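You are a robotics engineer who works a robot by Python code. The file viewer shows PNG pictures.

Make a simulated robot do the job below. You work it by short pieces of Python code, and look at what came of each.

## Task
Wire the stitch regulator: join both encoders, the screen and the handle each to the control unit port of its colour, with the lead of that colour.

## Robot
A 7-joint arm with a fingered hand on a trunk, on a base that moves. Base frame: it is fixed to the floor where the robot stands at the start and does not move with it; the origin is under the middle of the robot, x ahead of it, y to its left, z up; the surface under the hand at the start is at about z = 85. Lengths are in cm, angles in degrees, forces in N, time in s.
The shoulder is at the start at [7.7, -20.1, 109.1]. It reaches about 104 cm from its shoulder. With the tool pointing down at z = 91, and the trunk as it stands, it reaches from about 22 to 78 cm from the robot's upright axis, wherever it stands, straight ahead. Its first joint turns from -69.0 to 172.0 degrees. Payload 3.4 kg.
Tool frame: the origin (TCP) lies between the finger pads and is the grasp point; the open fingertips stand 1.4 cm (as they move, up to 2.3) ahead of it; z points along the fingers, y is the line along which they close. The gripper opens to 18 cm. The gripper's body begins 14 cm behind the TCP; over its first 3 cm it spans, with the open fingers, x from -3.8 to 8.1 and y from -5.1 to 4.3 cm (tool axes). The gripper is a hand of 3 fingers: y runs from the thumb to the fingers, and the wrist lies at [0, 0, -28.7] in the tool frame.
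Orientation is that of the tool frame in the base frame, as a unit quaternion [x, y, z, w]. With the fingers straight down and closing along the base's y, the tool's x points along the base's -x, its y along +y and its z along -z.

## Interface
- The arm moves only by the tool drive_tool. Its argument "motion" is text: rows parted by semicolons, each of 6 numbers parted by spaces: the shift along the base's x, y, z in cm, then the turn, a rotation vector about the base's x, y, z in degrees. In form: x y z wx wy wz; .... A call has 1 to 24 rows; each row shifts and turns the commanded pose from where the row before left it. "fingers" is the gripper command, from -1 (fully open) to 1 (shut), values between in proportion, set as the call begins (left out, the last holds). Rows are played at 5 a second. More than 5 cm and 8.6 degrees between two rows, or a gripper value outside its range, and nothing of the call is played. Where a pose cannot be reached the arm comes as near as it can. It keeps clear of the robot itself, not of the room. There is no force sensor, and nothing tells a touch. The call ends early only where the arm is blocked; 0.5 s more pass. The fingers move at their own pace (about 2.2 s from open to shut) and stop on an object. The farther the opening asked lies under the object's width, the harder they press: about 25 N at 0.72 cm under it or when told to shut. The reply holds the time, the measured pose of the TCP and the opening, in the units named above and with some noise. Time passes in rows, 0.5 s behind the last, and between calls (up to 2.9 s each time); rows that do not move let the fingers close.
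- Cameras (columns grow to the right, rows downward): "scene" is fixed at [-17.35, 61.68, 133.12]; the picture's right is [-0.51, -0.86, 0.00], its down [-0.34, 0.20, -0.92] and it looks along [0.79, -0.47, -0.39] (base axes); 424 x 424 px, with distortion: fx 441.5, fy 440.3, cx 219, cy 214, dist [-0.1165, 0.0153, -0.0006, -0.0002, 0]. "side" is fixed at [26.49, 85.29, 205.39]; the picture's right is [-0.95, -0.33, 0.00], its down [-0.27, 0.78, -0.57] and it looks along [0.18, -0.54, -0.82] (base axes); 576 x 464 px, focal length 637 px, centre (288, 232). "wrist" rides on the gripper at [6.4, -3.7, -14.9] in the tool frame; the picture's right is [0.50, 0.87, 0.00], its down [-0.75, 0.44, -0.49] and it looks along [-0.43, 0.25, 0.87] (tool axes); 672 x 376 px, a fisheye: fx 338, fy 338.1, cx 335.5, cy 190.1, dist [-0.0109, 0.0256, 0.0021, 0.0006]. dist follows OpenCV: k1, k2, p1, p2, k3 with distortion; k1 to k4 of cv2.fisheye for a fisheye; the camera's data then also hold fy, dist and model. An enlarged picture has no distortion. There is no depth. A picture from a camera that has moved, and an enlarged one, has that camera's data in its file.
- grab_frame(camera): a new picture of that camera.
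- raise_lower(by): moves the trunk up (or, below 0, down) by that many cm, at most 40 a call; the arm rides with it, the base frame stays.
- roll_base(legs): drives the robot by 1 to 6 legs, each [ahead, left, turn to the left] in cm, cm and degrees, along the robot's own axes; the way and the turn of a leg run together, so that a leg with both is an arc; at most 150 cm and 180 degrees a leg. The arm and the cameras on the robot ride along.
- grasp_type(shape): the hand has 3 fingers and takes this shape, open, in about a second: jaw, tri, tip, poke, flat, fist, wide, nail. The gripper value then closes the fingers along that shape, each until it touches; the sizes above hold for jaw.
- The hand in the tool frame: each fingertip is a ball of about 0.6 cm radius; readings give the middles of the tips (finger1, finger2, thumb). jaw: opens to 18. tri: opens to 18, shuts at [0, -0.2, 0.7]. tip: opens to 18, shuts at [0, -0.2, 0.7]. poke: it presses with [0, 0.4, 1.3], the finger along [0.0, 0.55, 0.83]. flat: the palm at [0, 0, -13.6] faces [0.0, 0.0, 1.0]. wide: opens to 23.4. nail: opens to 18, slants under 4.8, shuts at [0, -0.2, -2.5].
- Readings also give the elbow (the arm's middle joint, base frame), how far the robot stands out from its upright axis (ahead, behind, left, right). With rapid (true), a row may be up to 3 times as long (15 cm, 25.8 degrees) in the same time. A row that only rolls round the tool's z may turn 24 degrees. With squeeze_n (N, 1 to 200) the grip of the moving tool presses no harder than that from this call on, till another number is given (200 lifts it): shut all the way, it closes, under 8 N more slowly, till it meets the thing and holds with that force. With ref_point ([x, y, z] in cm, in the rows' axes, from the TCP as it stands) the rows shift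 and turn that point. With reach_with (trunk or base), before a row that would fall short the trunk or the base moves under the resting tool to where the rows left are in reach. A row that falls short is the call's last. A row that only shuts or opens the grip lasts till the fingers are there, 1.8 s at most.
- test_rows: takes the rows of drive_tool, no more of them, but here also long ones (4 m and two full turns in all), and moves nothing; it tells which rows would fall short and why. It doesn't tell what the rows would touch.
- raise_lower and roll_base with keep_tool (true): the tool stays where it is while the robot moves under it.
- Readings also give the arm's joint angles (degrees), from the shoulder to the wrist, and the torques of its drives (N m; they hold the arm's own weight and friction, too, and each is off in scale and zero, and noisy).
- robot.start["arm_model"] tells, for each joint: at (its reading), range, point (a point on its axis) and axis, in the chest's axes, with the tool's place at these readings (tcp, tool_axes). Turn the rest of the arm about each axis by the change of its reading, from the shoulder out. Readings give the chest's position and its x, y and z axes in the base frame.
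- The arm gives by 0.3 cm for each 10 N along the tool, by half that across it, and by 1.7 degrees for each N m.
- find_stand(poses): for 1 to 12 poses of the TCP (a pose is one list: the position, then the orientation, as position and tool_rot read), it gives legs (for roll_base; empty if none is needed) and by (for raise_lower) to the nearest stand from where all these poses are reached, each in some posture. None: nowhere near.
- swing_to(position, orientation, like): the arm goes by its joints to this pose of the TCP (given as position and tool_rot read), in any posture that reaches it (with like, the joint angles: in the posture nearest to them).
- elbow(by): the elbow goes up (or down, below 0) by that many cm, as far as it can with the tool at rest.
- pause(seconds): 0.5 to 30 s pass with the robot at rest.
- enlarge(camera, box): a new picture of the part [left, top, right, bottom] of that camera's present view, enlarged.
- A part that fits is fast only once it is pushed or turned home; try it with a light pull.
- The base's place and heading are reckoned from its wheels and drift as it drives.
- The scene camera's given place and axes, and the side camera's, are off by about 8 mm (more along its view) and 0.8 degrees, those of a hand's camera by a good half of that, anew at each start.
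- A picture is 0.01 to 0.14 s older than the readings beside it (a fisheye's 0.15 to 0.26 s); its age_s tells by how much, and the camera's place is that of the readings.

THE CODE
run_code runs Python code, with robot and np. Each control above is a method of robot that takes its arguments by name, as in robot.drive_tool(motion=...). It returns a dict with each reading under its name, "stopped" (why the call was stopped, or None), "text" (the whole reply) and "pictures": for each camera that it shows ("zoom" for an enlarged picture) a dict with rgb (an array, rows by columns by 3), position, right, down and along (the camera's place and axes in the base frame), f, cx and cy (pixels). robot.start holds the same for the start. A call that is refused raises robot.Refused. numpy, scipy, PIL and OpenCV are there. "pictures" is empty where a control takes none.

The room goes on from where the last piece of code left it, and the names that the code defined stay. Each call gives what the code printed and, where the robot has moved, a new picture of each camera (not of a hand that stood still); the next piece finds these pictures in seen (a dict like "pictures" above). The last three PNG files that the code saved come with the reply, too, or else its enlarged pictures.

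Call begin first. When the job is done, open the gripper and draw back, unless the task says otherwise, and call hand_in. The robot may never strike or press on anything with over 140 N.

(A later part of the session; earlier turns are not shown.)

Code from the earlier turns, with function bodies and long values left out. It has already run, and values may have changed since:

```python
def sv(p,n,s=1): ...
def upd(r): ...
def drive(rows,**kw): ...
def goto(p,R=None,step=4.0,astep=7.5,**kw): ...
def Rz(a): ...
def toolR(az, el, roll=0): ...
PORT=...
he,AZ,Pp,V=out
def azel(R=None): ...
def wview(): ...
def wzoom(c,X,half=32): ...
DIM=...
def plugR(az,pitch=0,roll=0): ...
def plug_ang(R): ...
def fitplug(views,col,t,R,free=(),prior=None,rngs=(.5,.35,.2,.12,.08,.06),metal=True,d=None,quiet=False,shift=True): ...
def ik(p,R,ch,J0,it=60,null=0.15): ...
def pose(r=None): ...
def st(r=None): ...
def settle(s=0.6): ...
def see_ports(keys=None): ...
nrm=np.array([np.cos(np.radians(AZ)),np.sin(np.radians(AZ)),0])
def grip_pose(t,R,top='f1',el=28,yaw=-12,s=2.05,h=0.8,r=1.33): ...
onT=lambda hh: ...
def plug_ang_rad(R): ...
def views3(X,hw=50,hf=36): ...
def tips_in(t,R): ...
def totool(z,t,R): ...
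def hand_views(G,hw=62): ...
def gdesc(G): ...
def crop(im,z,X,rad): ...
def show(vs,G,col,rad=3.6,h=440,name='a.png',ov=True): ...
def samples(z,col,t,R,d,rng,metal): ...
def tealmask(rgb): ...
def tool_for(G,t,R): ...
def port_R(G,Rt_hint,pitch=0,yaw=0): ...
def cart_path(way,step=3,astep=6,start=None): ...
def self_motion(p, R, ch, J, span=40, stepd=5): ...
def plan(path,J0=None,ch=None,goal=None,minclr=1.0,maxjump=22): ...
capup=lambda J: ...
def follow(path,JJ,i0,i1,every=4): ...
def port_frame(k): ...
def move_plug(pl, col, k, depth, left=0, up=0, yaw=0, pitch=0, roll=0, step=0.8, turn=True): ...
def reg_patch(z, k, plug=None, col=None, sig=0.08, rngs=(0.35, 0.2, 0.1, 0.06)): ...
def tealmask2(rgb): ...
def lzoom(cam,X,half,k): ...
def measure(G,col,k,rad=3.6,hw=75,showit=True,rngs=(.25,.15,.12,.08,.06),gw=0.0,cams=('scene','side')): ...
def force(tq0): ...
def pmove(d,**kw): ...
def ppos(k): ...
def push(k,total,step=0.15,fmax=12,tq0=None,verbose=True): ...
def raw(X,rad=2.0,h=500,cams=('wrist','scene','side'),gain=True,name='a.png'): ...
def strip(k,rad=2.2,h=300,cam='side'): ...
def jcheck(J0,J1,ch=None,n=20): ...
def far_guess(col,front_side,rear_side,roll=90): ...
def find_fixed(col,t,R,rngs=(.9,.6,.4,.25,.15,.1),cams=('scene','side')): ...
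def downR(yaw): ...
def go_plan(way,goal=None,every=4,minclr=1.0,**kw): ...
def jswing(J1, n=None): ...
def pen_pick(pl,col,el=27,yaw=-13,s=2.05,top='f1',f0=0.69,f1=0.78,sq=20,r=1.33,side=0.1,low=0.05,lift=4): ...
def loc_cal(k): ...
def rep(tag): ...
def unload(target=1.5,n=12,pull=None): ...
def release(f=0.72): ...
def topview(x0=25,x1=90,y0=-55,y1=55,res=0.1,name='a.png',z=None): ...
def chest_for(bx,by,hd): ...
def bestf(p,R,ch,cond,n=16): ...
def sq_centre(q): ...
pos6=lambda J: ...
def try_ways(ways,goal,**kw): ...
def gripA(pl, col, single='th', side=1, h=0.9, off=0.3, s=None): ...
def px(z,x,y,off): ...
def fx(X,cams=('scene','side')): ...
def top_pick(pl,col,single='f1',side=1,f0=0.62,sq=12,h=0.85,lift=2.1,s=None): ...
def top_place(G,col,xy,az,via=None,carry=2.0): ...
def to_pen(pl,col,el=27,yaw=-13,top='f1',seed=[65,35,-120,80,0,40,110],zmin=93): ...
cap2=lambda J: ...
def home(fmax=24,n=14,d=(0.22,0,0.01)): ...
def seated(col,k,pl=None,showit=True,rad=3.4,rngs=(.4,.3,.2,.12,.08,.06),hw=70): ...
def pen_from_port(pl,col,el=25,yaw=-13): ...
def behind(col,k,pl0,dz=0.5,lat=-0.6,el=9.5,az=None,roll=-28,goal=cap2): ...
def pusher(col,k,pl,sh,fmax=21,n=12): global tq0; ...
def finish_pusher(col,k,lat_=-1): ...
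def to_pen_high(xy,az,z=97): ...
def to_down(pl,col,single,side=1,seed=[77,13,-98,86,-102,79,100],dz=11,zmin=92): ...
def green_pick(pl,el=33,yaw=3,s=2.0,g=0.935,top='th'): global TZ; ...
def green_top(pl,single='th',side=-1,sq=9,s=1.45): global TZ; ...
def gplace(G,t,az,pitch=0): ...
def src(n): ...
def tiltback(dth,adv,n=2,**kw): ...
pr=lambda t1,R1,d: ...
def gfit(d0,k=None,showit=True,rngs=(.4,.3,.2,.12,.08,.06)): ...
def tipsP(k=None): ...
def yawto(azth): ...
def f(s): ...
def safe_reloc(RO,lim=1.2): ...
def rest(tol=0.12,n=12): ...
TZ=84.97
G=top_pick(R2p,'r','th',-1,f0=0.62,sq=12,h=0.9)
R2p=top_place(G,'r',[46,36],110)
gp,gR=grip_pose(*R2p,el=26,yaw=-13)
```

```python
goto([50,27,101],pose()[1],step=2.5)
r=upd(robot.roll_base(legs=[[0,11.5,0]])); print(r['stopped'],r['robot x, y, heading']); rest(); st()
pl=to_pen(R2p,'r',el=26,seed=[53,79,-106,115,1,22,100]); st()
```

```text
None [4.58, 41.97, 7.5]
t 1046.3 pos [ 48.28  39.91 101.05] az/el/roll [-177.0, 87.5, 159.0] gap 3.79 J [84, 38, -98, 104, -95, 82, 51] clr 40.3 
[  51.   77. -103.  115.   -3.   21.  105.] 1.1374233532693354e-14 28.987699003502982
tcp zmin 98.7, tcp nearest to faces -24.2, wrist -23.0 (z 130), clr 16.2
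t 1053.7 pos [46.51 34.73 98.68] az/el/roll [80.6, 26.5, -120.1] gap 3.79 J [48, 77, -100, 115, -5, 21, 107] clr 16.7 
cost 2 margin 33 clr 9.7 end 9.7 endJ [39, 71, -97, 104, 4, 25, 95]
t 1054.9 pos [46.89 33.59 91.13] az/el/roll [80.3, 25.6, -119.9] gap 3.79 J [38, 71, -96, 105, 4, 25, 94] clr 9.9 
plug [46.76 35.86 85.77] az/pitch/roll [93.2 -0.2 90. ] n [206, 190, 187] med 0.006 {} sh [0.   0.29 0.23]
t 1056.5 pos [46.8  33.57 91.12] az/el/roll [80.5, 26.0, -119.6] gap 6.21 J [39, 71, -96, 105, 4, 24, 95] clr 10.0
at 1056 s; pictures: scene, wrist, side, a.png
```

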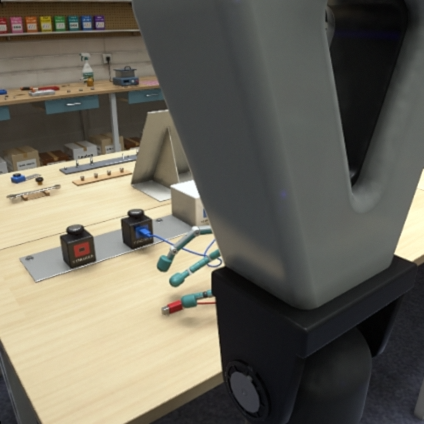

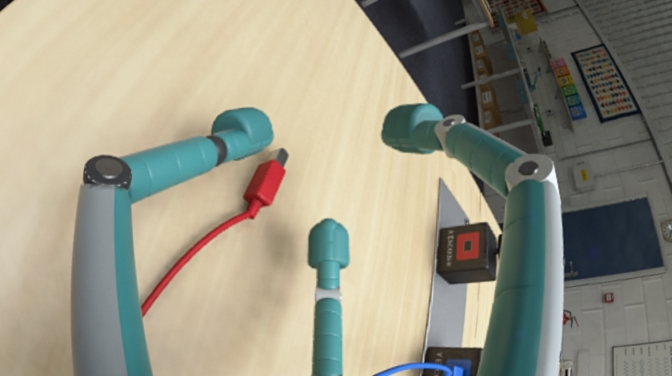

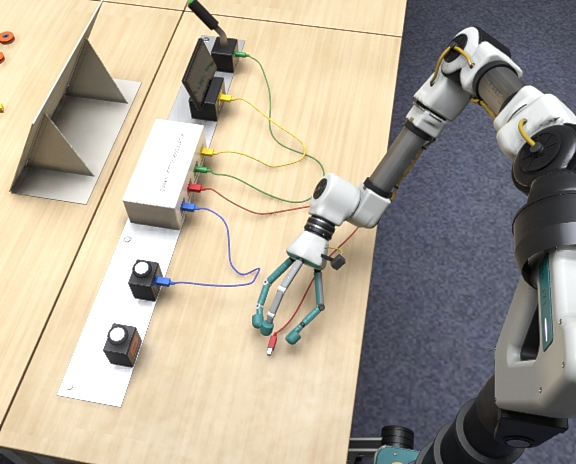

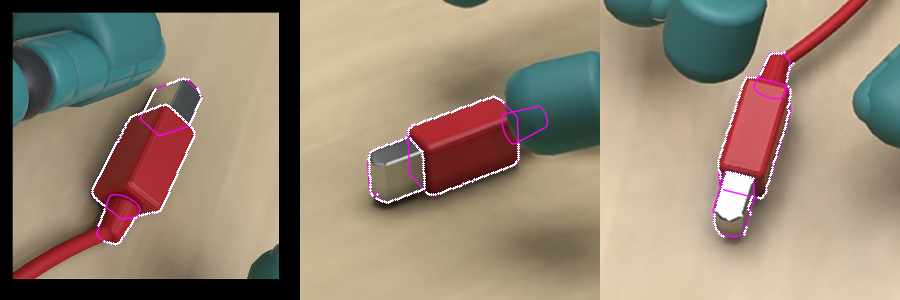

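```python
rest(); vs=views3(pl[0]+pl[1].apply([-1,0,0]),55); vs[0]['ws']=1; vs[1]['ws']=vs[2]['ws']=0.06
pl=fitplug(vs,'r',*pl,prior=lambda t1,R1,d:[(t1[2]-85.8)*0.5])[:2]; TZ=85.0
G=pen_pick(pl,'r',el=26,f0=0.66,f1=0.765,r=1.4,low=0)
```

```text
plug [46.75 35.86 85.77] az/pitch/roll [93.1 -0.3 90. ] n [204, 190, 188] med 0.0062 {} sh [0.   0.29 0.23]
t 1062.9 pos [46.77 33.48 87.16] az/el/roll [79.8, 26.0, -120.1] gap 3.09 J [34, 68, -95, 100, 7, 26, 89] clr 6.6 
[[-0.86, 2.91, 0.19], [-2.7, 0.09, 1.71], [-1.81, 0.06, -1.97]] [3.68 0.87 0.83]
[3.05 0.71 0.63] [13.3, 12.32, 5.89, 4.94, -0.81, 0.61, -0.2]
[[0.35, 0.34, 0.55], [-1.03, 0.78, 0.66], [0.03, -1.07, 0.58]] 1.05
t 1067.6 pos [46.91 33.59 90.61] az/el/roll [79.7, 26.1, -120.3] gap 1.08 J [37, 71, -95, 105, 4, 24, 93] clr 9.6 
plug [ 0.01 -0.16  2.73] az/pitch/roll [ 10.7  65.2 -74.4] n [69, 130, 95] med 0.0087 {} sh [0.   0.21 0.08]
in hand: origin [ 0.01 -0.16  2.73] axis [0.41 0.08 0.91] off-axis 24.8 tips in plug [[-1.76, 1.34, -0.05], [-2.24, 0.39, 1.05], [-2.05, 0.43, -1.07]]
[87.8 -2.4 88.2]
at 1068 s; pictures: scene, wrist, side, a.png
```

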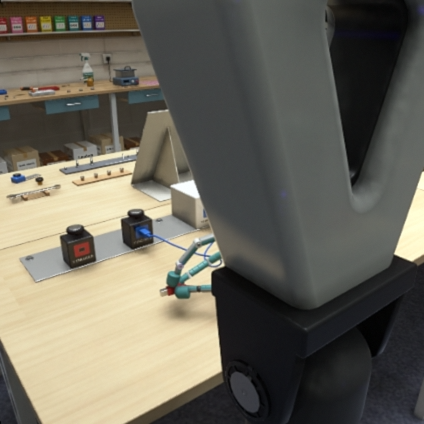

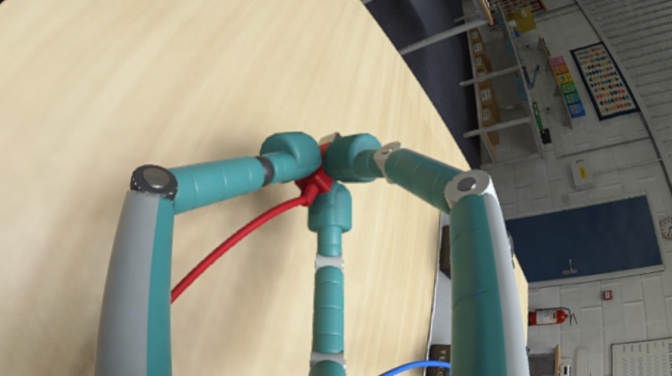

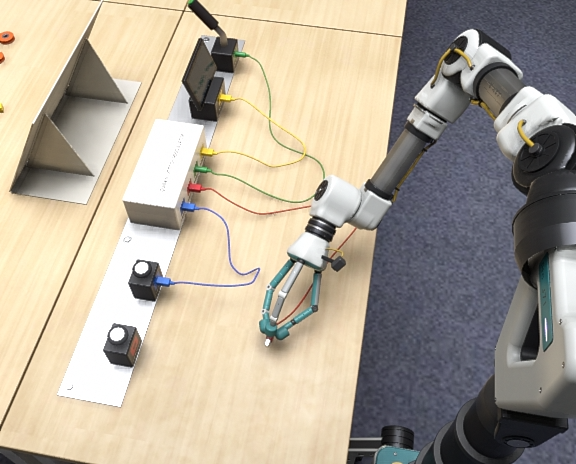

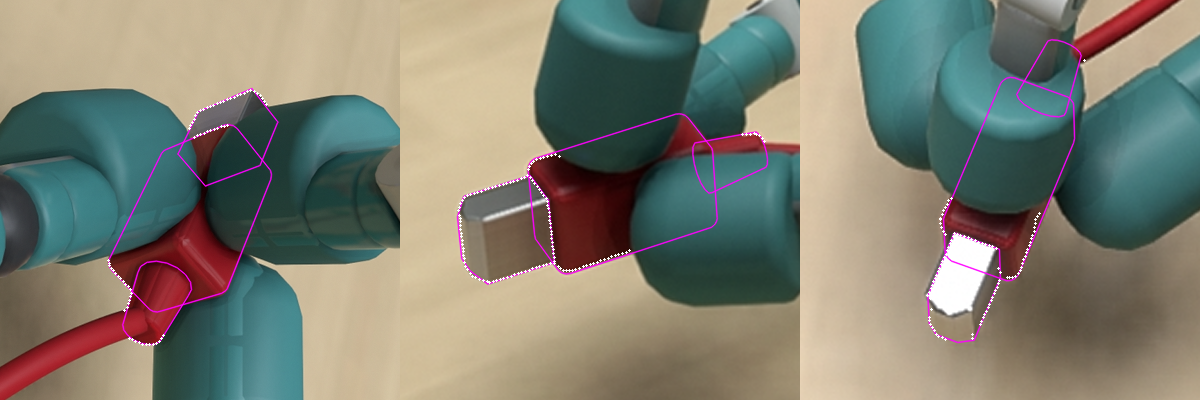

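```python
K='dr'
Rp=port_R(G,toolR(33,11,-30),pitch=-2); pa,Ra=tool_for(G,PORT[K]-4.3*nrm,Rp); print(pa,azel(Ra))
ways=[[(np.array(m1),toolR(80,8,-105)),(np.array(m2),toolR(55,8,-60)),(pa+[-5,-1,2.5],Ra)] for m1,m2 in [([48,35,94.],[54,39,94.]),([46,34,94.],[52,38,94.]),([50,38,94.],[56,42,94.])]]
w=try_ways(ways,capup)
if w and go_plan(w,goal=capup,every=3):
    rest(); RO=[see_ports(['dr'])]
    z=wzoom(wview(),PORT[K],60); print(reg_patch(z,K,rngs=(.9,.6,.35,.25,.15,.12),sig=0.6))
```

```text
[65.11 43.09 89.8 ] (np.float64(32.3), np.float64(8.3), np.float64(-24.1))
cost 12 margin 29 clr 5.2 end 5.9 endJ [25, 48, -74, 112, 123, 41, 80]
cost 12 margin 29 clr 5.2 end 5.9 endJ [25, 48, -74, 112, 123, 41, 80]
t 1076.6 pos [60.16 42.15 92.28] az/el/roll [32.1, 8.4, -24.0] gap 1.17 J [23, 48, -71, 113, 123, 40, 78] clr 6.2 
['dr'] (array([ 0.07, -0.05,  0.03]), [24, 24, 24, 24], 0.001)
at 1080 s; pictures: scene, wrist, side, 2034_zoom.png, 2036_zoom.png
```

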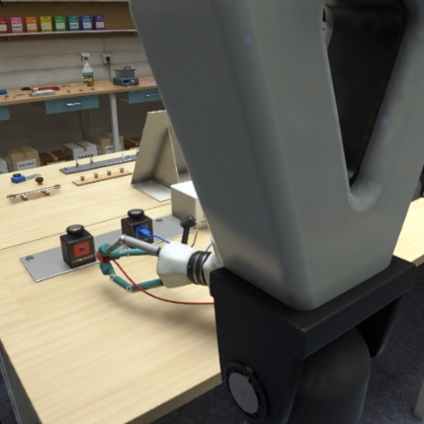

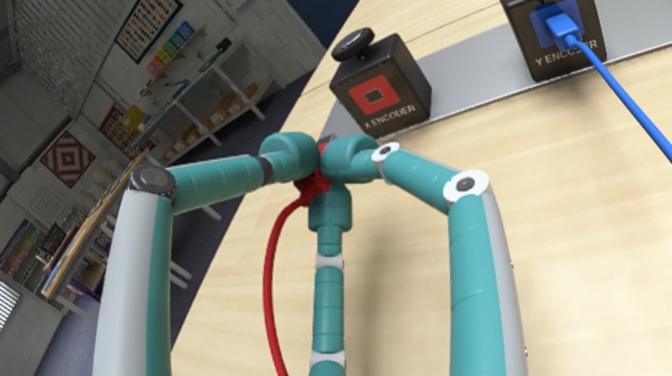

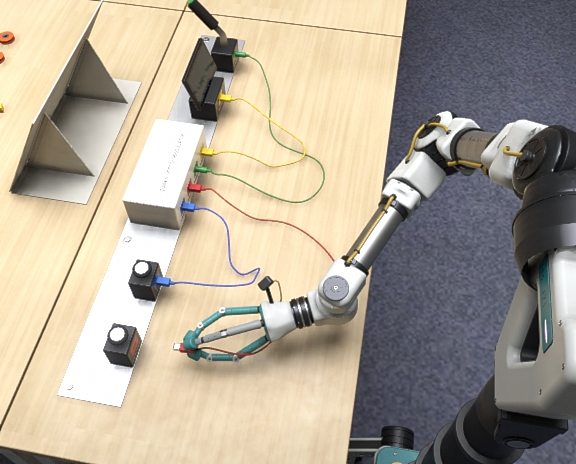

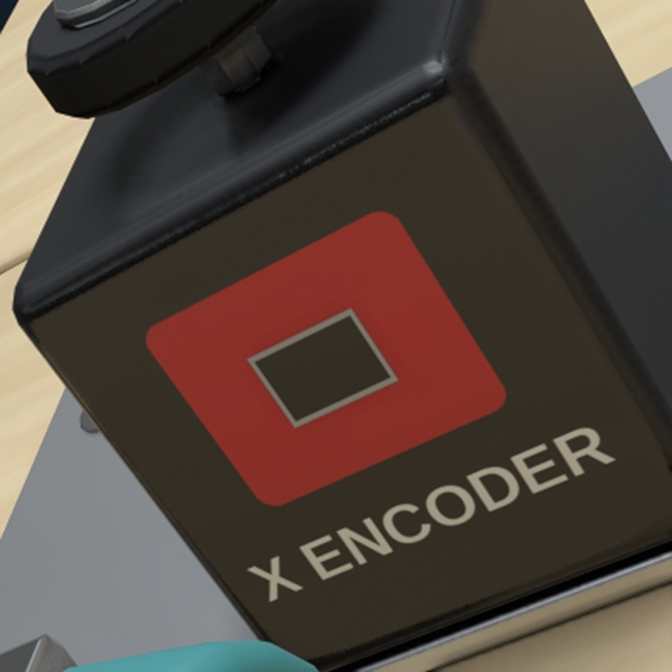

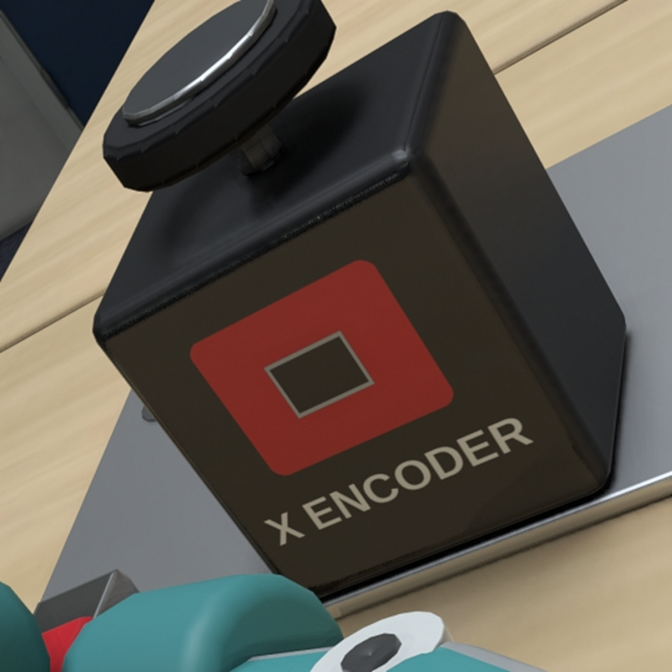

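```python
ok=go_plan([(pa+[-2,-0.3,1.2],Ra),(pa+[0,0,0.3],Ra)],goal=capup,every=2,minclr=0.8)
rest()
G,pl,tip,ang=measure(G,'r',K,rad=4.5,rngs=(.45,.3,.2,.12,.08,.06)); gdesc(G)
```

```text
cost 2 margin 34 clr 3.6 end 3.6 endJ [26, 43, -70, 103, 121, 35, 83]
t 1081.8 pos [65.06 43.06 90.16] az/el/roll [32.1, 8.4, -24.0] gap 1.17 J [24, 43, -68, 103, 122, 34, 80] clr 4.0 
tip (in,left,up) [-3.1  -0.01  0.33] by old G [-2.86 -0.08  0.24] y/p/r [ 3.3 -3.4  0.3] | G [-0.02 -0.27  2.5 ] [0.35 0.07 0.93] n [50, 57, 107] reg (array([ 0.06, -0.05,  0.01]), [24, 24, 24, 21], 0.001) [0.01, 0.03, 0.07]
in hand: origin [-0.02 -0.27  2.5 ] axis [0.35 0.07 0.93] off-axis 21.2 tips in plug [[-1.64, 1.18, -0.04], [-1.99, 0.28, 1.18], [-1.86, 0.3, -0.92]]
at 1085 s; pictures: scene, wrist, side, a.png
```

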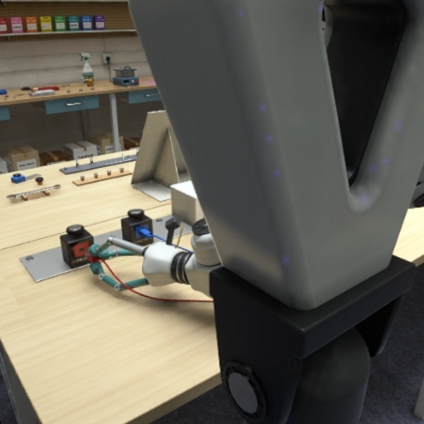

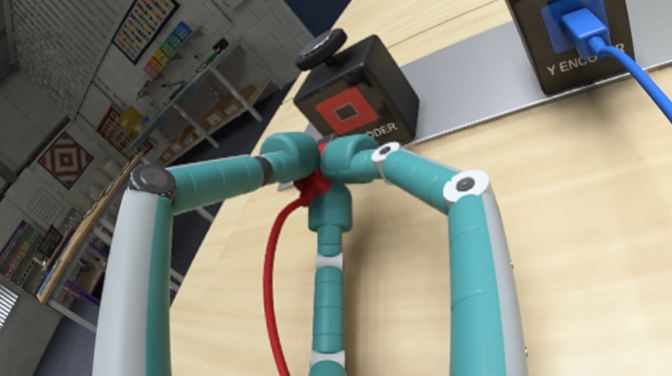

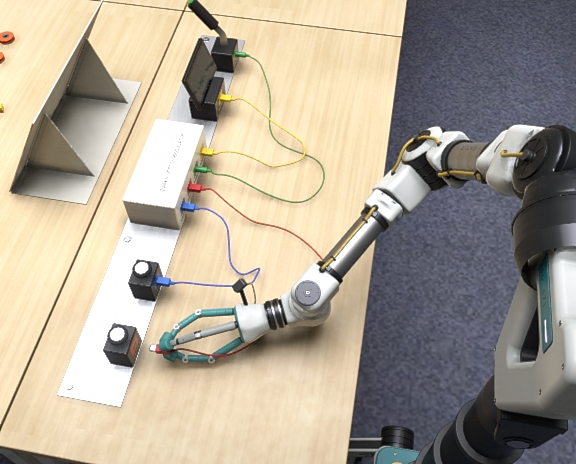

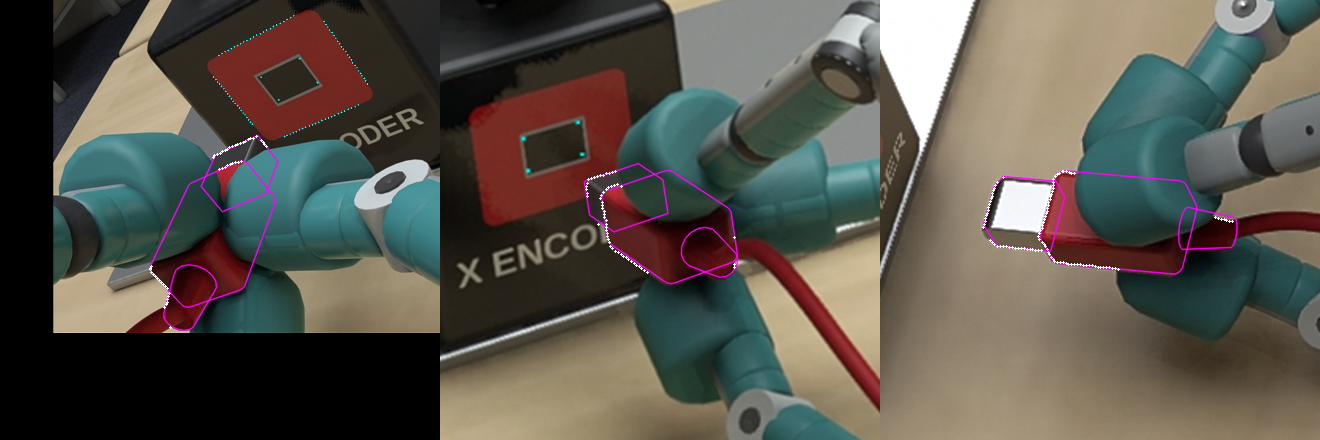

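```python
move_plug(pl,'r',K,-2.2,pitch=-1.5,yaw=-1,up=0.1); st(); upd(robot.pause(seconds=1))
G,pl,tip,ang=measure(G,'r',K,gw=0.3,showit=False)
move_plug(pl,'r',K,-1.1,pitch=-1.5,yaw=-1); st(); upd(robot.pause(seconds=1))
G,pl,tip,ang=measure(G,'r',K,gw=0.3)
```

```text
t 1086.1 pos [65.88 43.49 89.75] az/el/roll [27.9, 6.7, -24.7] gap 1.17 J [23, 40, -67, 101, 119, 38, 80] clr 2.7 
tip (in,left,up) [-2.21  0.11  0.08] by old G [-2.23  0.11  0.09] y/p/r [-1.5 -0.8 -0.1] | G [-0.02 -0.26  2.54] [0.37 0.07 0.93] n [51, 51, 103] reg (array([ 0.12, -0.08,  0.06]), [24, 24, 10, 17], 0.004) [0.01, 0.04, 0.08]
t 1088.5 pos [66.99 43.48 89.75] az/el/roll [28.4, 7.2, -24.9] gap 1.17 J [24, 39, -67, 100, 121, 37, 80] clr 2.9 
tip (in,left,up) [-1.13 -0.04 -0.01] by old G [-1.12 -0.07 -0.01] y/p/r [-0.8 -1.4 -0.2] | G [-0.04 -0.26  2.54] [0.36 0.07 0.93] n [56, 45, 86] reg (array([ 0.06,  0.01, -0.05]), [24, 24, 0, 8], 0.004) [0.01, 0.03, 0.06]
at 1090 s; pictures: scene, wrist, side, a.png
```

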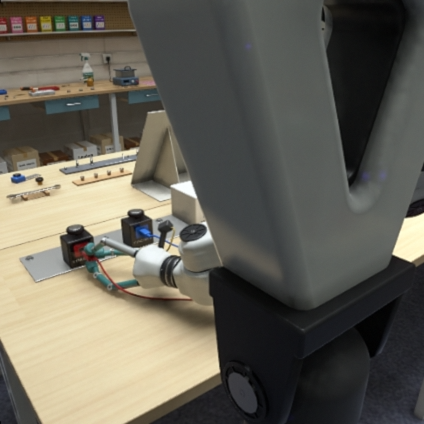

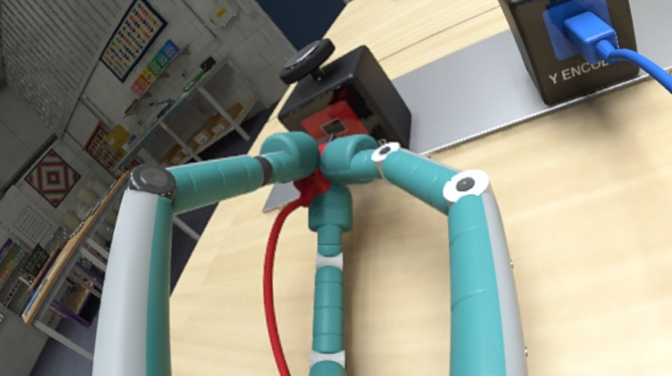

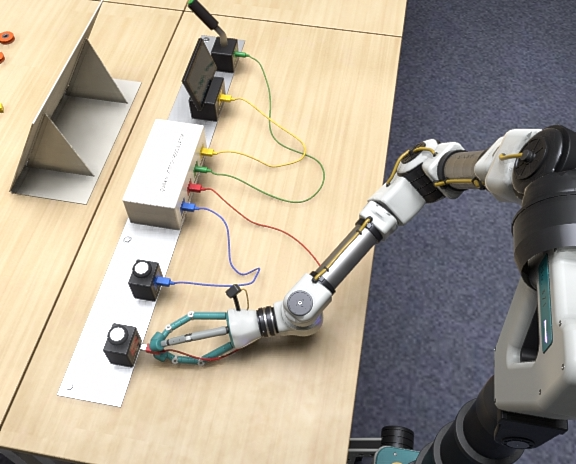

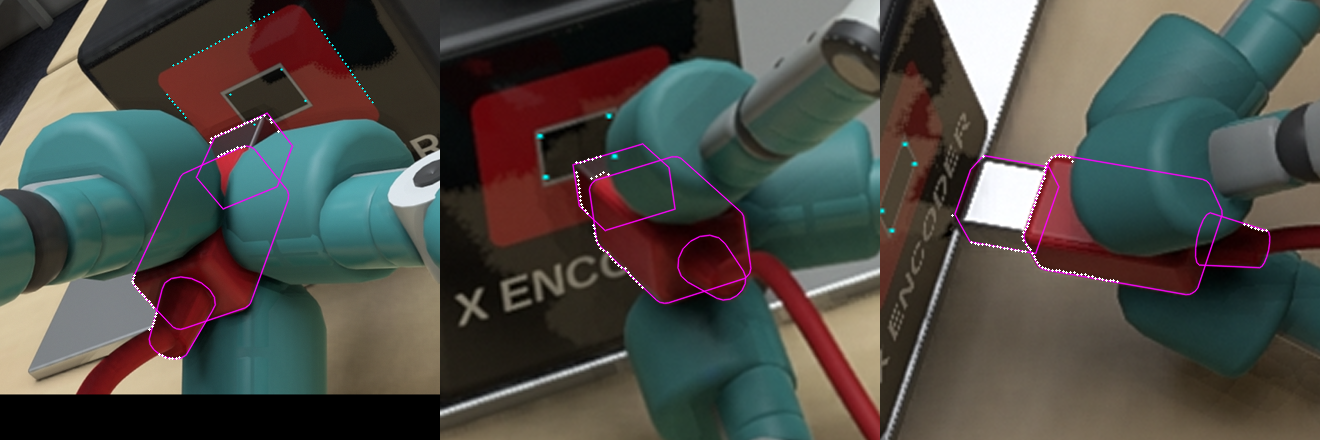

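```python
move_plug(pl,'r',K,-0.45,turn=False,up=0.02); settle()
done,tq0=push(K,2.1,fmax=7)
raw(PORT[K]-1.0*nrm,rad=2.5,h=440,name='c.png')
```

```text
0.15 [-3.97 -0.79  0.11] F [0. 0. 0.] 1.17 
0.30 [-3.83 -0.95  0.21] F [-0.7 -0.5 -0.1] 1.17 
0.45 [-3.65 -0.94  0.17] F [-0.1 -0.1 -0.2] 1.17 
0.60 [-3.53 -0.93  0.11] F [ 0.3 -0.1 -0.5] 1.17 
0.75 [-3.46 -1.05  0.15] F [ 1.6 -0.1 -0.1] 1.17 
0.90 [-3.42 -1.04  0.19] F [ 2.7  0.2 -0.5] 1.18 
1.05 [-3.2  -1.11  0.14] F [2.7 0.7 0.4] 1.21 
1.20 [-3.1  -1.15  0.12] F [ 5.5  1.8 -0.5] 1.22 
1.35 [-2.98 -1.02  0.14] F [ 4.3  1.2 -0.5] 1.22 
1.50 [-2.94 -1.02  0.18] F [ 5.8  1.8 -0.3] 1.23 
1.65 [-2.87 -1.12  0.16] F [ 7.7  2.1 -1.1] 1.24
at 1097 s; pictures: scene, wrist, side, c.png
```

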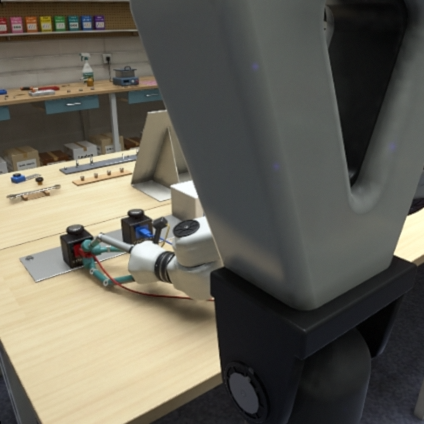

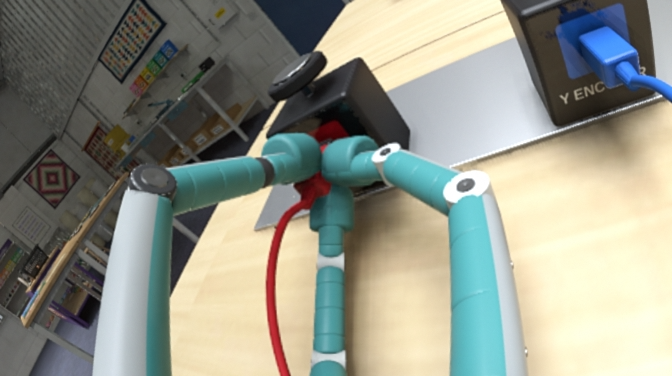

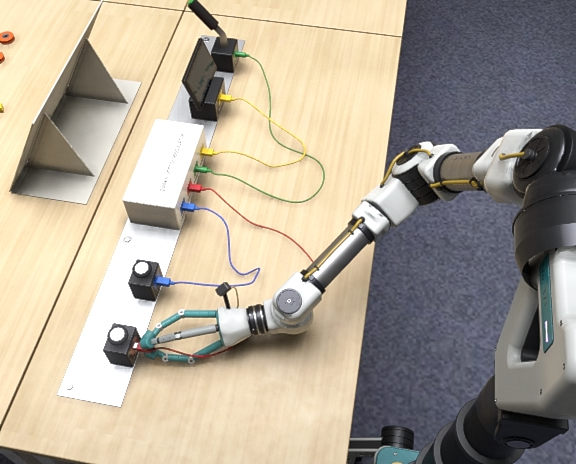

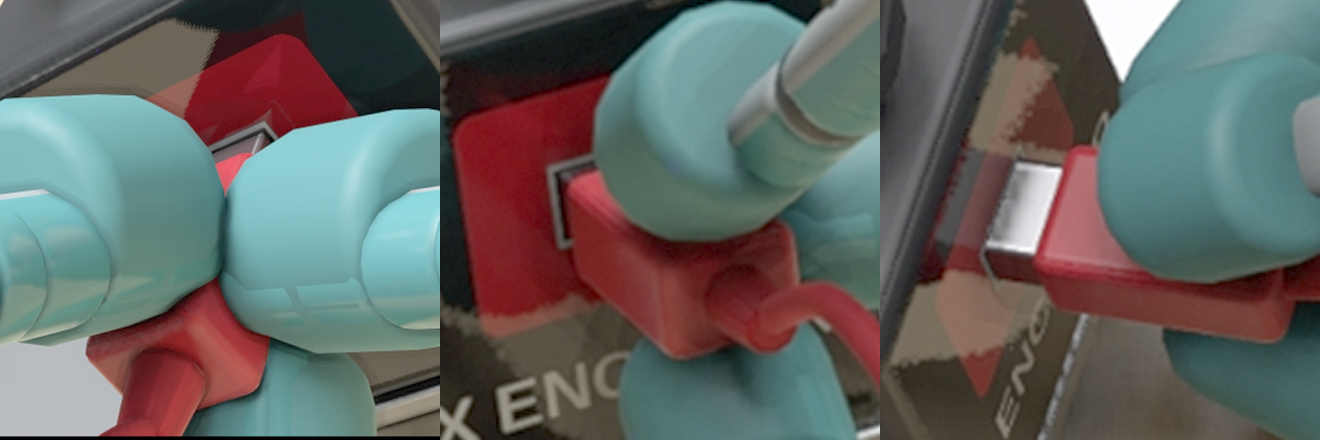

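```python
home(fmax=15.5,n=8,d=(0.2,0.015,0.01)); raw(PORT[K]-1.0*nrm,rad=2.5,h=440,name='c.png')
```

```text
0 [-2.69 -1.19  0.08] F [12.1  4.1 -1.6] 1.27
1 [-2.65 -1.19  0.06] F [13.1  4.5 -1.5] 1.27
2 [-2.57 -1.15  0.14] F [16.3  5.5 -2.9] 1.27
at 1100 s; pictures: scene, wrist, side, a.png, c.png
```

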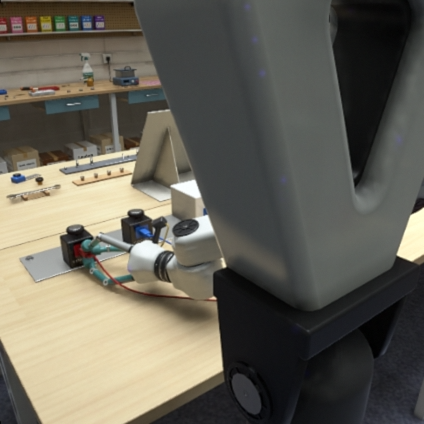

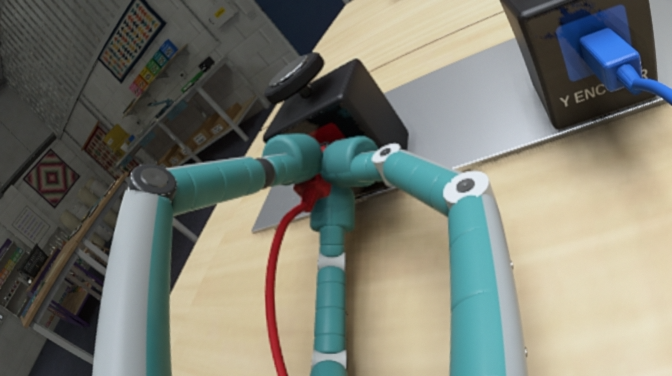

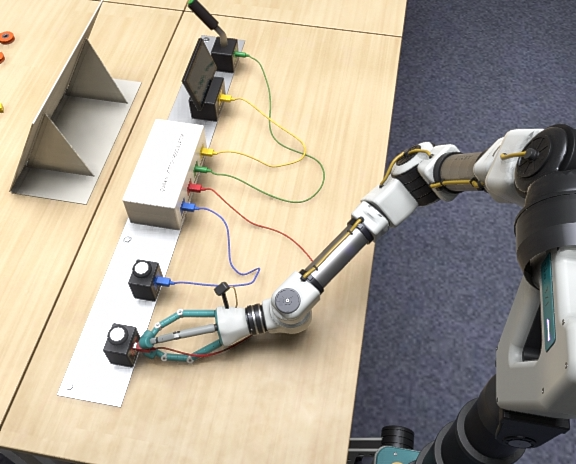

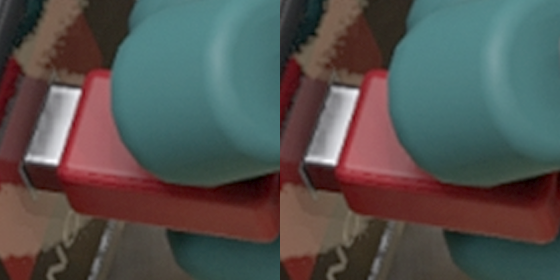

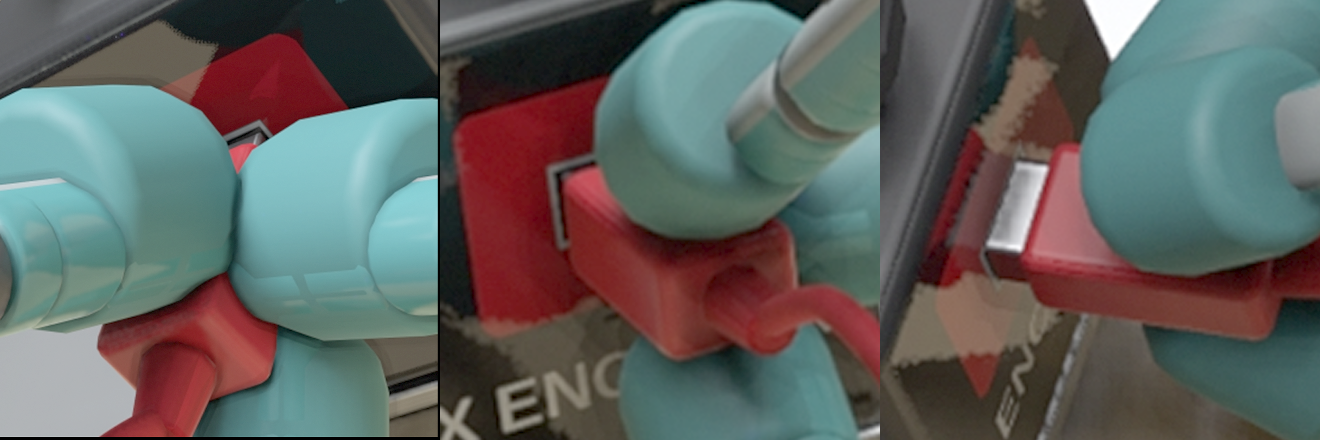

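```python
unload(target=2.0)
drive([np.zeros(6),[0,0,.1,0,0,0],[0,0,.15,0,0,0]],fingers=0.66); rep('open')
for i in range(3): pmove([-0.8,0.0,0.08])
st()
pl,sh=behind('r',K,(PORT[K]-0.45*nrm,plugR(AZ,0,0)))
```

```text
unloaded [-2.67 -1.09  0.12] F [-1.1  0.6  1.5] 1.27
open [-2.73 -0.98  0.52] F [ 0.4  0.2 -0.4] 2.91
t 1105.7 pos [66.72 43.52 90.22] az/el/roll [28.4, 7.3, -24.8] gap 2.91 J [23, 40, -66, 101, 122, 37, 78] clr 3.7 
cost 3 margin 34 clr 4.0 end 4.7 endJ [21, 31, -65, 102, 130, 57, 64]
t 1107.7 pos [65.61 43.72 89.91] az/el/roll [11.4, 9.5, -27.7] gap 2.91 J [19, 31, -62, 103, 129, 56, 62] clr 4.8 
dr shoulder (in,left,up) [-0.45  0.03  0.07] y/p/r [-0.2 -0.4 -0.4] n [97, 50, 121] reg [ 0.07 -0.02 -0.04]
at 1108 s; pictures: scene, wrist, side, a.png
```

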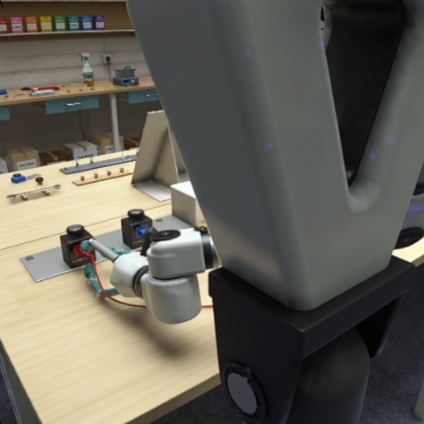

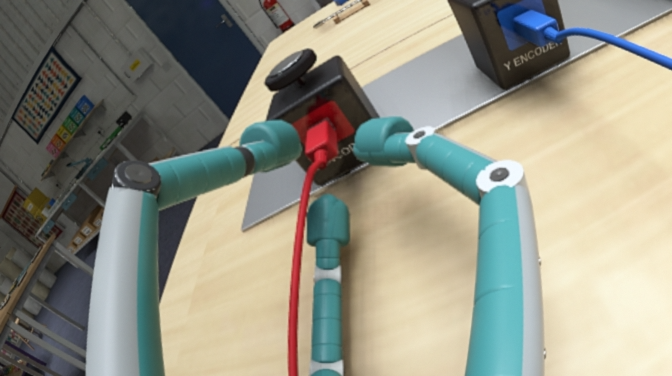

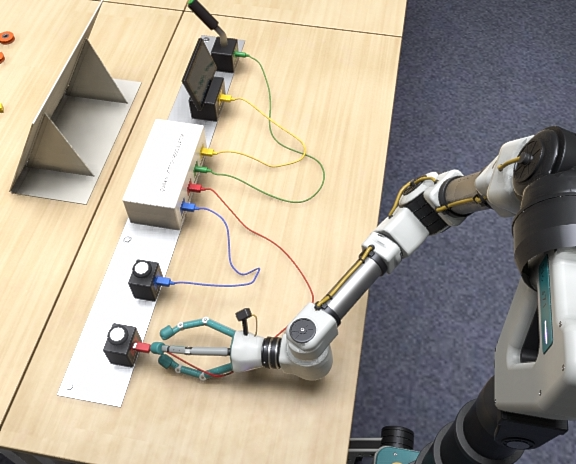

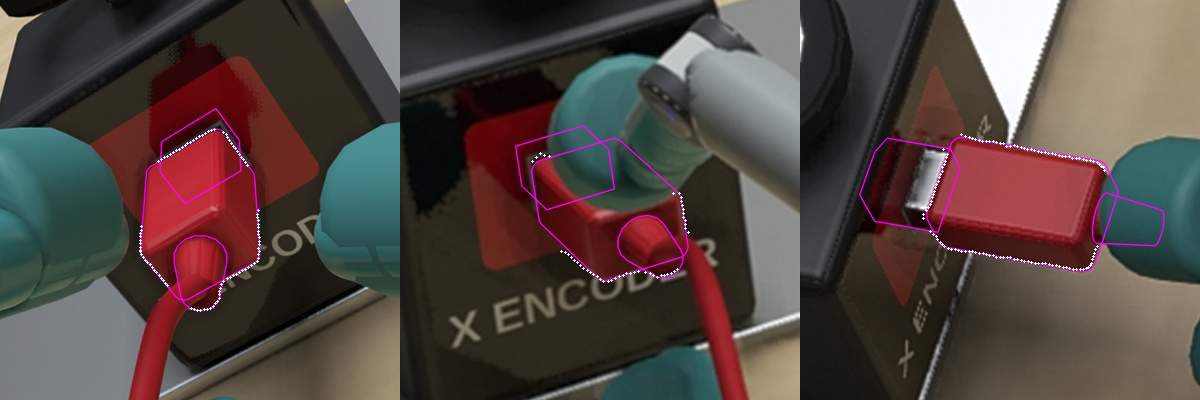

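```python
pusher('r',K,pl,sh,fmax=20,n=13); raw(PORT[K]-1.0*nrm,rad=2.5,h=440,name='c.png')
```

```text
[[0.68, 0.41, 0.77], [-1.0, 0.52, 0.75], [-0.01, -0.84, 0.8]] 0.51
0 [-4.65 -0.09  0.3 ] F [-1.4 -0.1  1.5] 0.47
1 [-4.49 -0.03  0.12] F [1.6 0.3 0.1] 0.47
2 [-4.46 -0.01  0.16] F [3.3 0.2 0.6] 0.4
3 [-4.42 -0.13  0.27] F [6.2 0.6 0.3] 0.48
4 [-4.38 -0.14  0.26] F [11.7  1.4 -1. ] 0.49
5 [-4.13 -0.07  0.2 ] F [ 8.3  0.9 -0.4] 0.5
6 [-4.09 -0.08  0.17] F [ 9.7  1.4 -0.8] 0.5
7 [-3.99 -0.11  0.17] F [14.2  2.  -1.6] 0.51
8 [-3.97 -0.11  0.17] F [16.8  2.5 -2.1] 0.54
9 [-3.94 -0.09  0.17] F [19.7  2.9 -1.5] 0.61
10 [-3.83 -0.05  0.36] F [20.   3.1 -1.5] 0.66
11 [-3.83 -0.03  0.36] F [25.6  4.7 -3.5] 0.68
[[0.67, 0.57, 0.54], [-0.94, 0.59, 0.78], [-0.05, -0.72, 0.7]]
at 1120 s; pictures: scene, wrist, side, a.png, c.png
```

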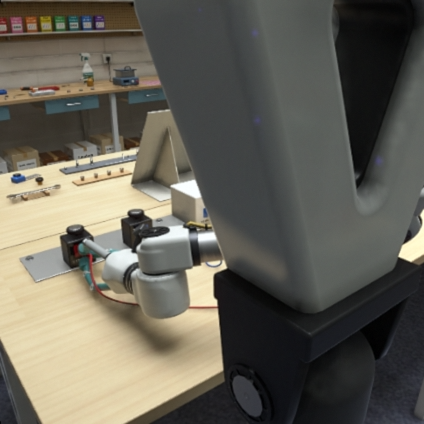

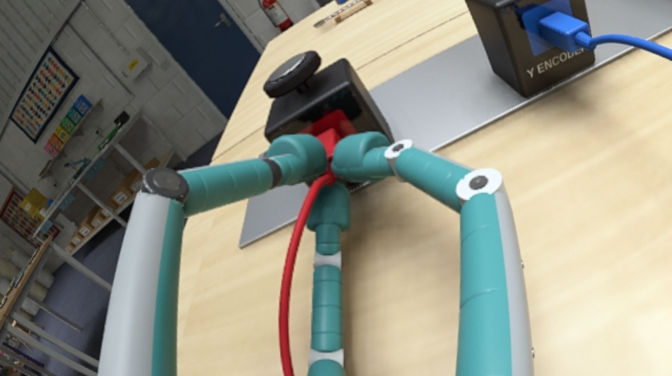

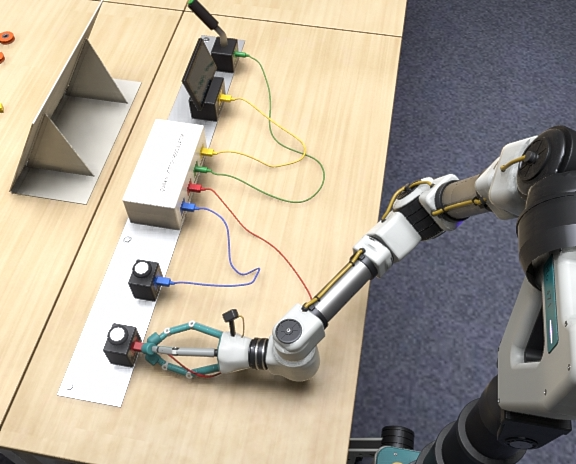

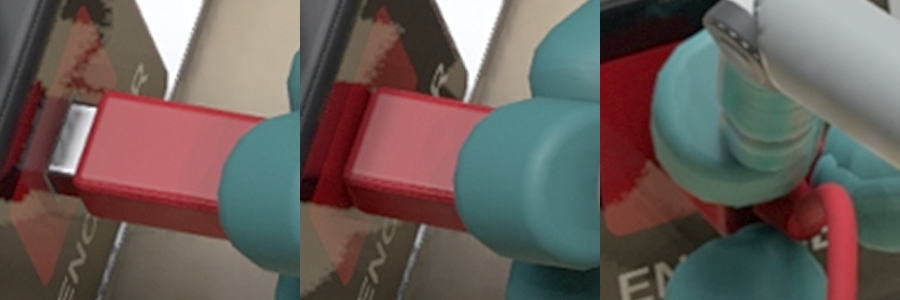

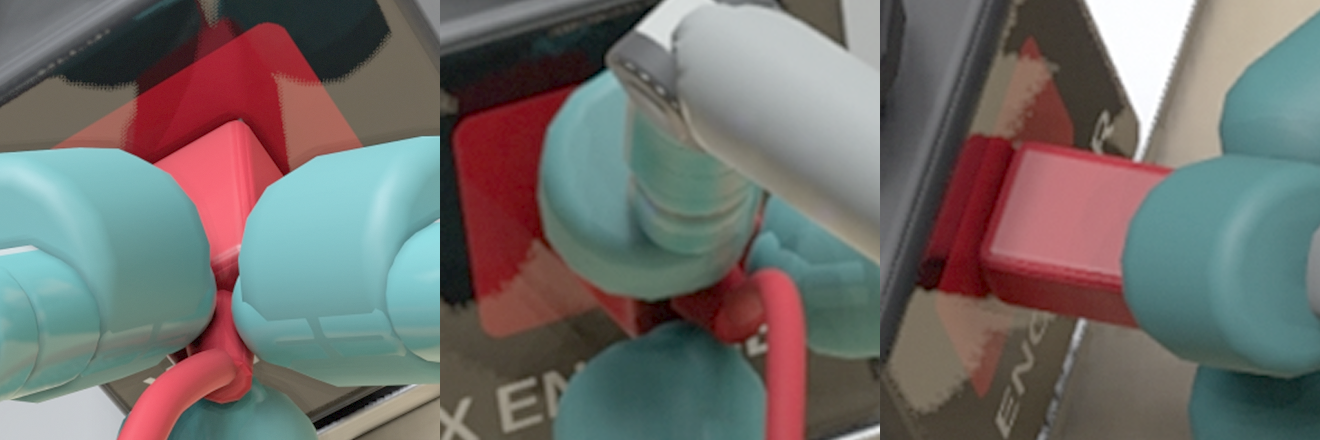

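```python
p2,sh=finish_pusher('r',K)
```

```text
pulled [-4.14 -0.04  0.42] F [-3.1 -0.5  2.6] 0.4
t 1127.1 pos [65.21 43.49 90.85] az/el/roll [11.5, 9.5, -27.8] gap 2.96 J [18, 31, -61, 104, 130, 55, 60] clr 5.6 
dr shoulder (in,left,up) [ 0.03  0.01 -0.03] y/p/r [-0.3 -0.6  1.1] n [56, 47, 123] reg [ 0.09 -0.09  0.02]
at 1128 s; pictures: scene, wrist, side, a.png
```

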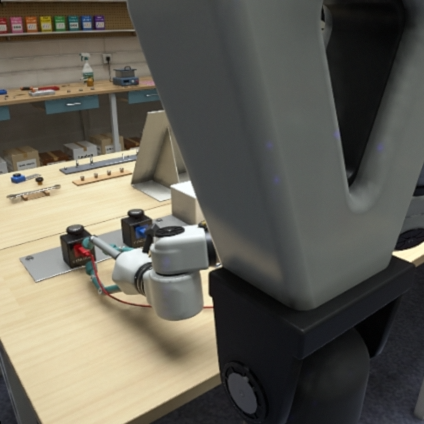

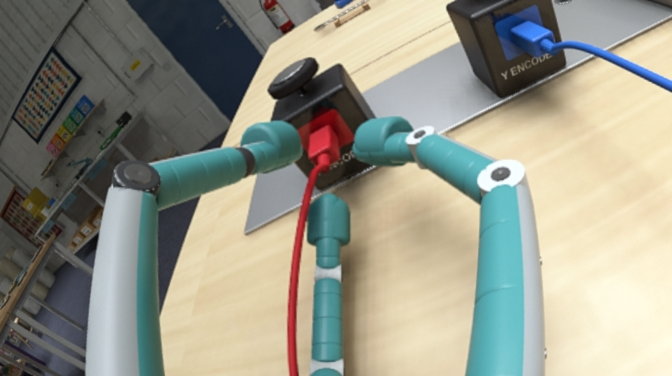

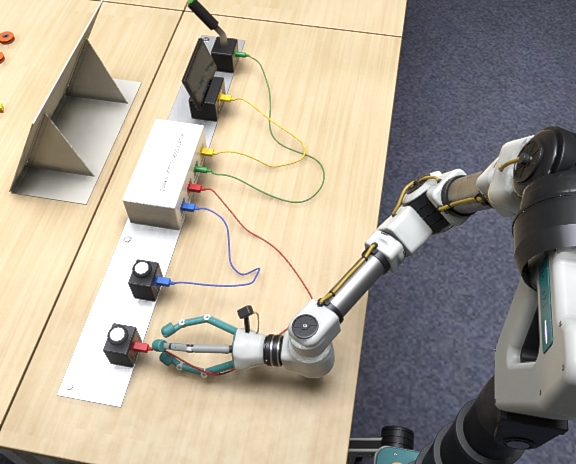

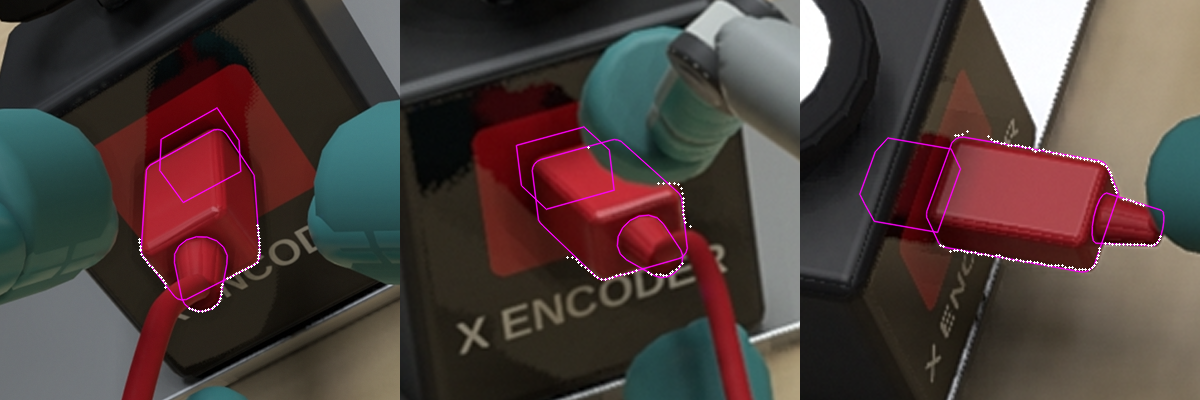

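```python
pmove([-1.2,-1.5,0.3]); pmove([-1.2,-1.8,0.5]); pmove([-1,-1.5,0.8]); pmove([-1,-1.0,1.2]); settle(); st()
t_,R_=pose(); raw(t_+R_.apply([0,0,-3])+[0,2,-2],rad=8,h=500,cams=('scene','side'),name='c.png')
```

```text
t 1131.1 pos [61.77 37.05 93.43] az/el/roll [11.4, 9.6, -27.8] gap 2.96 J [14, 42, -60, 116, 131, 58, 61] clr 8.3
at 1131 s; pictures: scene, wrist, side, c.png
```

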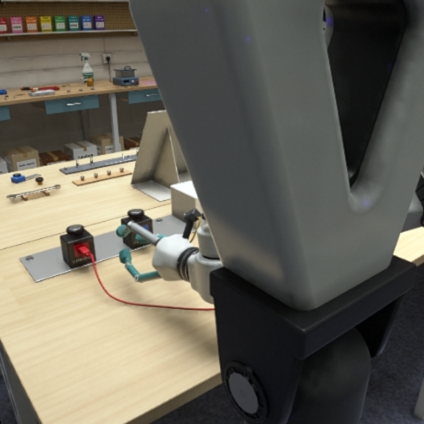

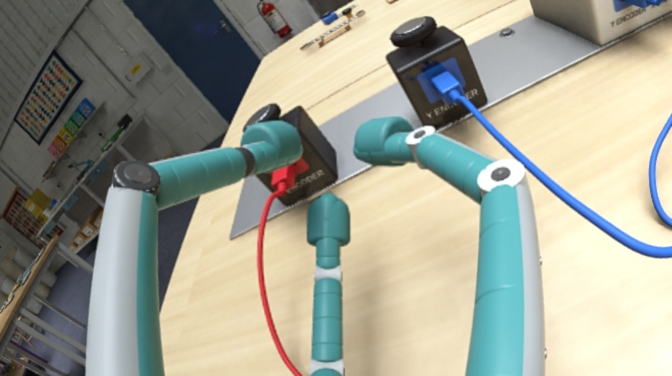

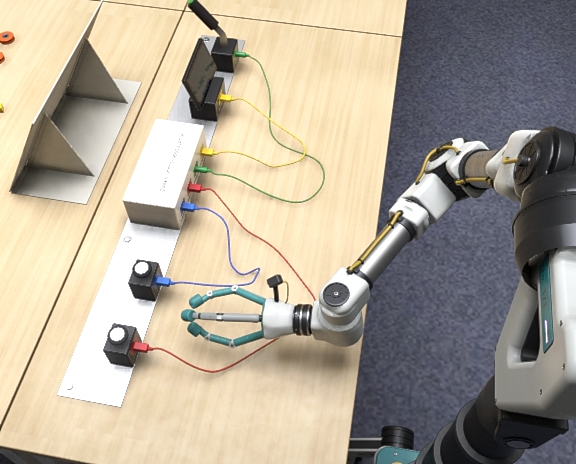

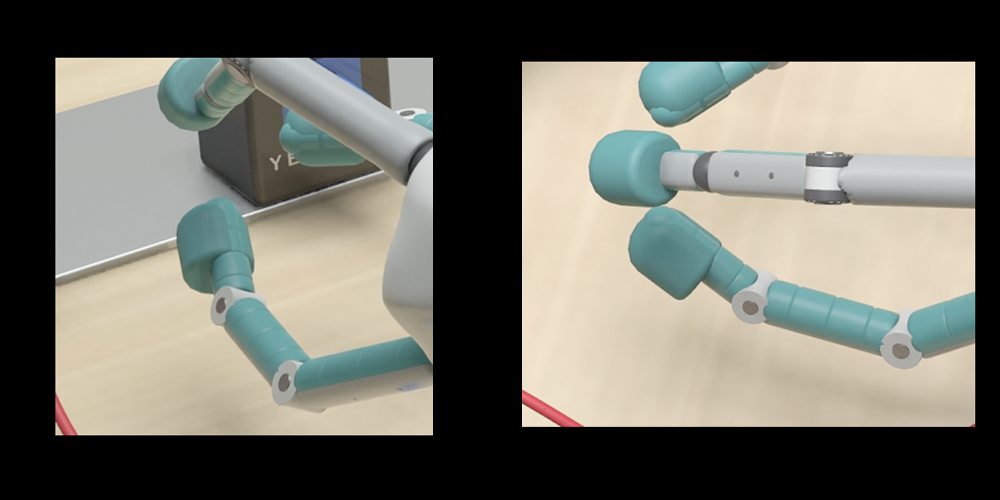

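```python
pmove([-1,0,4]); pmove([0,0,4],fingers=0); pmove([0,0,3]); st()
r=upd(robot.roll_base(legs=[[-5,-38,0],[-22,0,0]])); print(r['stopped'],r['robot x, y, heading'])
drive([np.zeros(6)]*6,fingers=-1); rest(); st()
keys=['dr','db','cb','cr','cg','cy','dy','dg']; res={}
rows_=[]
for cm in('side','scene'):
    rows_.append([strip(k,2.6,330,cm) for k in keys])
sv(np.concatenate([np.concatenate(r[:4],1) for r in rows_]+[np.concatenate(r[4:],1) for r in rows_],0),'final.png')
for k in keys:
    X=PORT[k]-1.3*nrm; vs=[lzoom('scene',X,36,k),lzoom('side',X,39,k)]; vs[0]['ws']=vs[1]['ws']=0.25; col=k[1]
    pr=lambda t1,R1,d:np.r_[Rz(AZ).inv().apply(t1+R1.apply([DIM[col]['Lm']*0.6,0,0])-PORT[k])[1:]*0.3]
    p2=fitplug(vs,col,PORT[k].copy(),plugR(AZ,0,0),rngs=(.4,.3,.2,.12,.08,.06),quiet=True,metal=False,prior=pr)[:2]
    print(k,Rz(AZ).inv().apply(p2[0]-PORT[k]),plug_ang(Rz(AZ).inv()*p2[1]),[len(z['_S']) for z in vs])
```

```text
t 1133.3 pos [ 60.68  37.09 104.61] az/el/roll [11.3, 9.6, -28.0] gap 9.0 J [18, 48, -56, 132, 145, 65, 50] clr 19.0 
None [-16.66, 0.65, 8.2]
t 1143.0 pos [ 39.73  -4.65 104.43] az/el/roll [11.6, 9.4, -27.8] gap 18.01 J [18, 48, -56, 132, 145, 65, 50] clr 19.1 
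dr [ 0.03 -0.   -0.04] [-0.5 -0.7  0.8] [40, 127]
db [0.08 0.02 0.04] [ 0.  -0.  -9.2] [57, 130]
cb [ 0.07 -0.04  0.  ] [-0.5 -0.1 -0.2] [60, 119]
cr [0.01 0.01 0.02] [ 0.2  0.3 -4.3] [54, 113]
cg [ 0.29 -0.08 -0.03] [ 2.2  1.4 -3.9] [46, 104]
cy [0.01 0.03 0.02] [0.5 0.3 0.1] [52, 106]
dy [ 0.07 -0.09  0.08] [ 4.7  6.  -2.9] [46, 104]
dg [ 0.03 -0.09  0.08] [0.8 1.  0.1] [50, 97]
at 1143 s; pictures: scene, wrist, side, final.png
```

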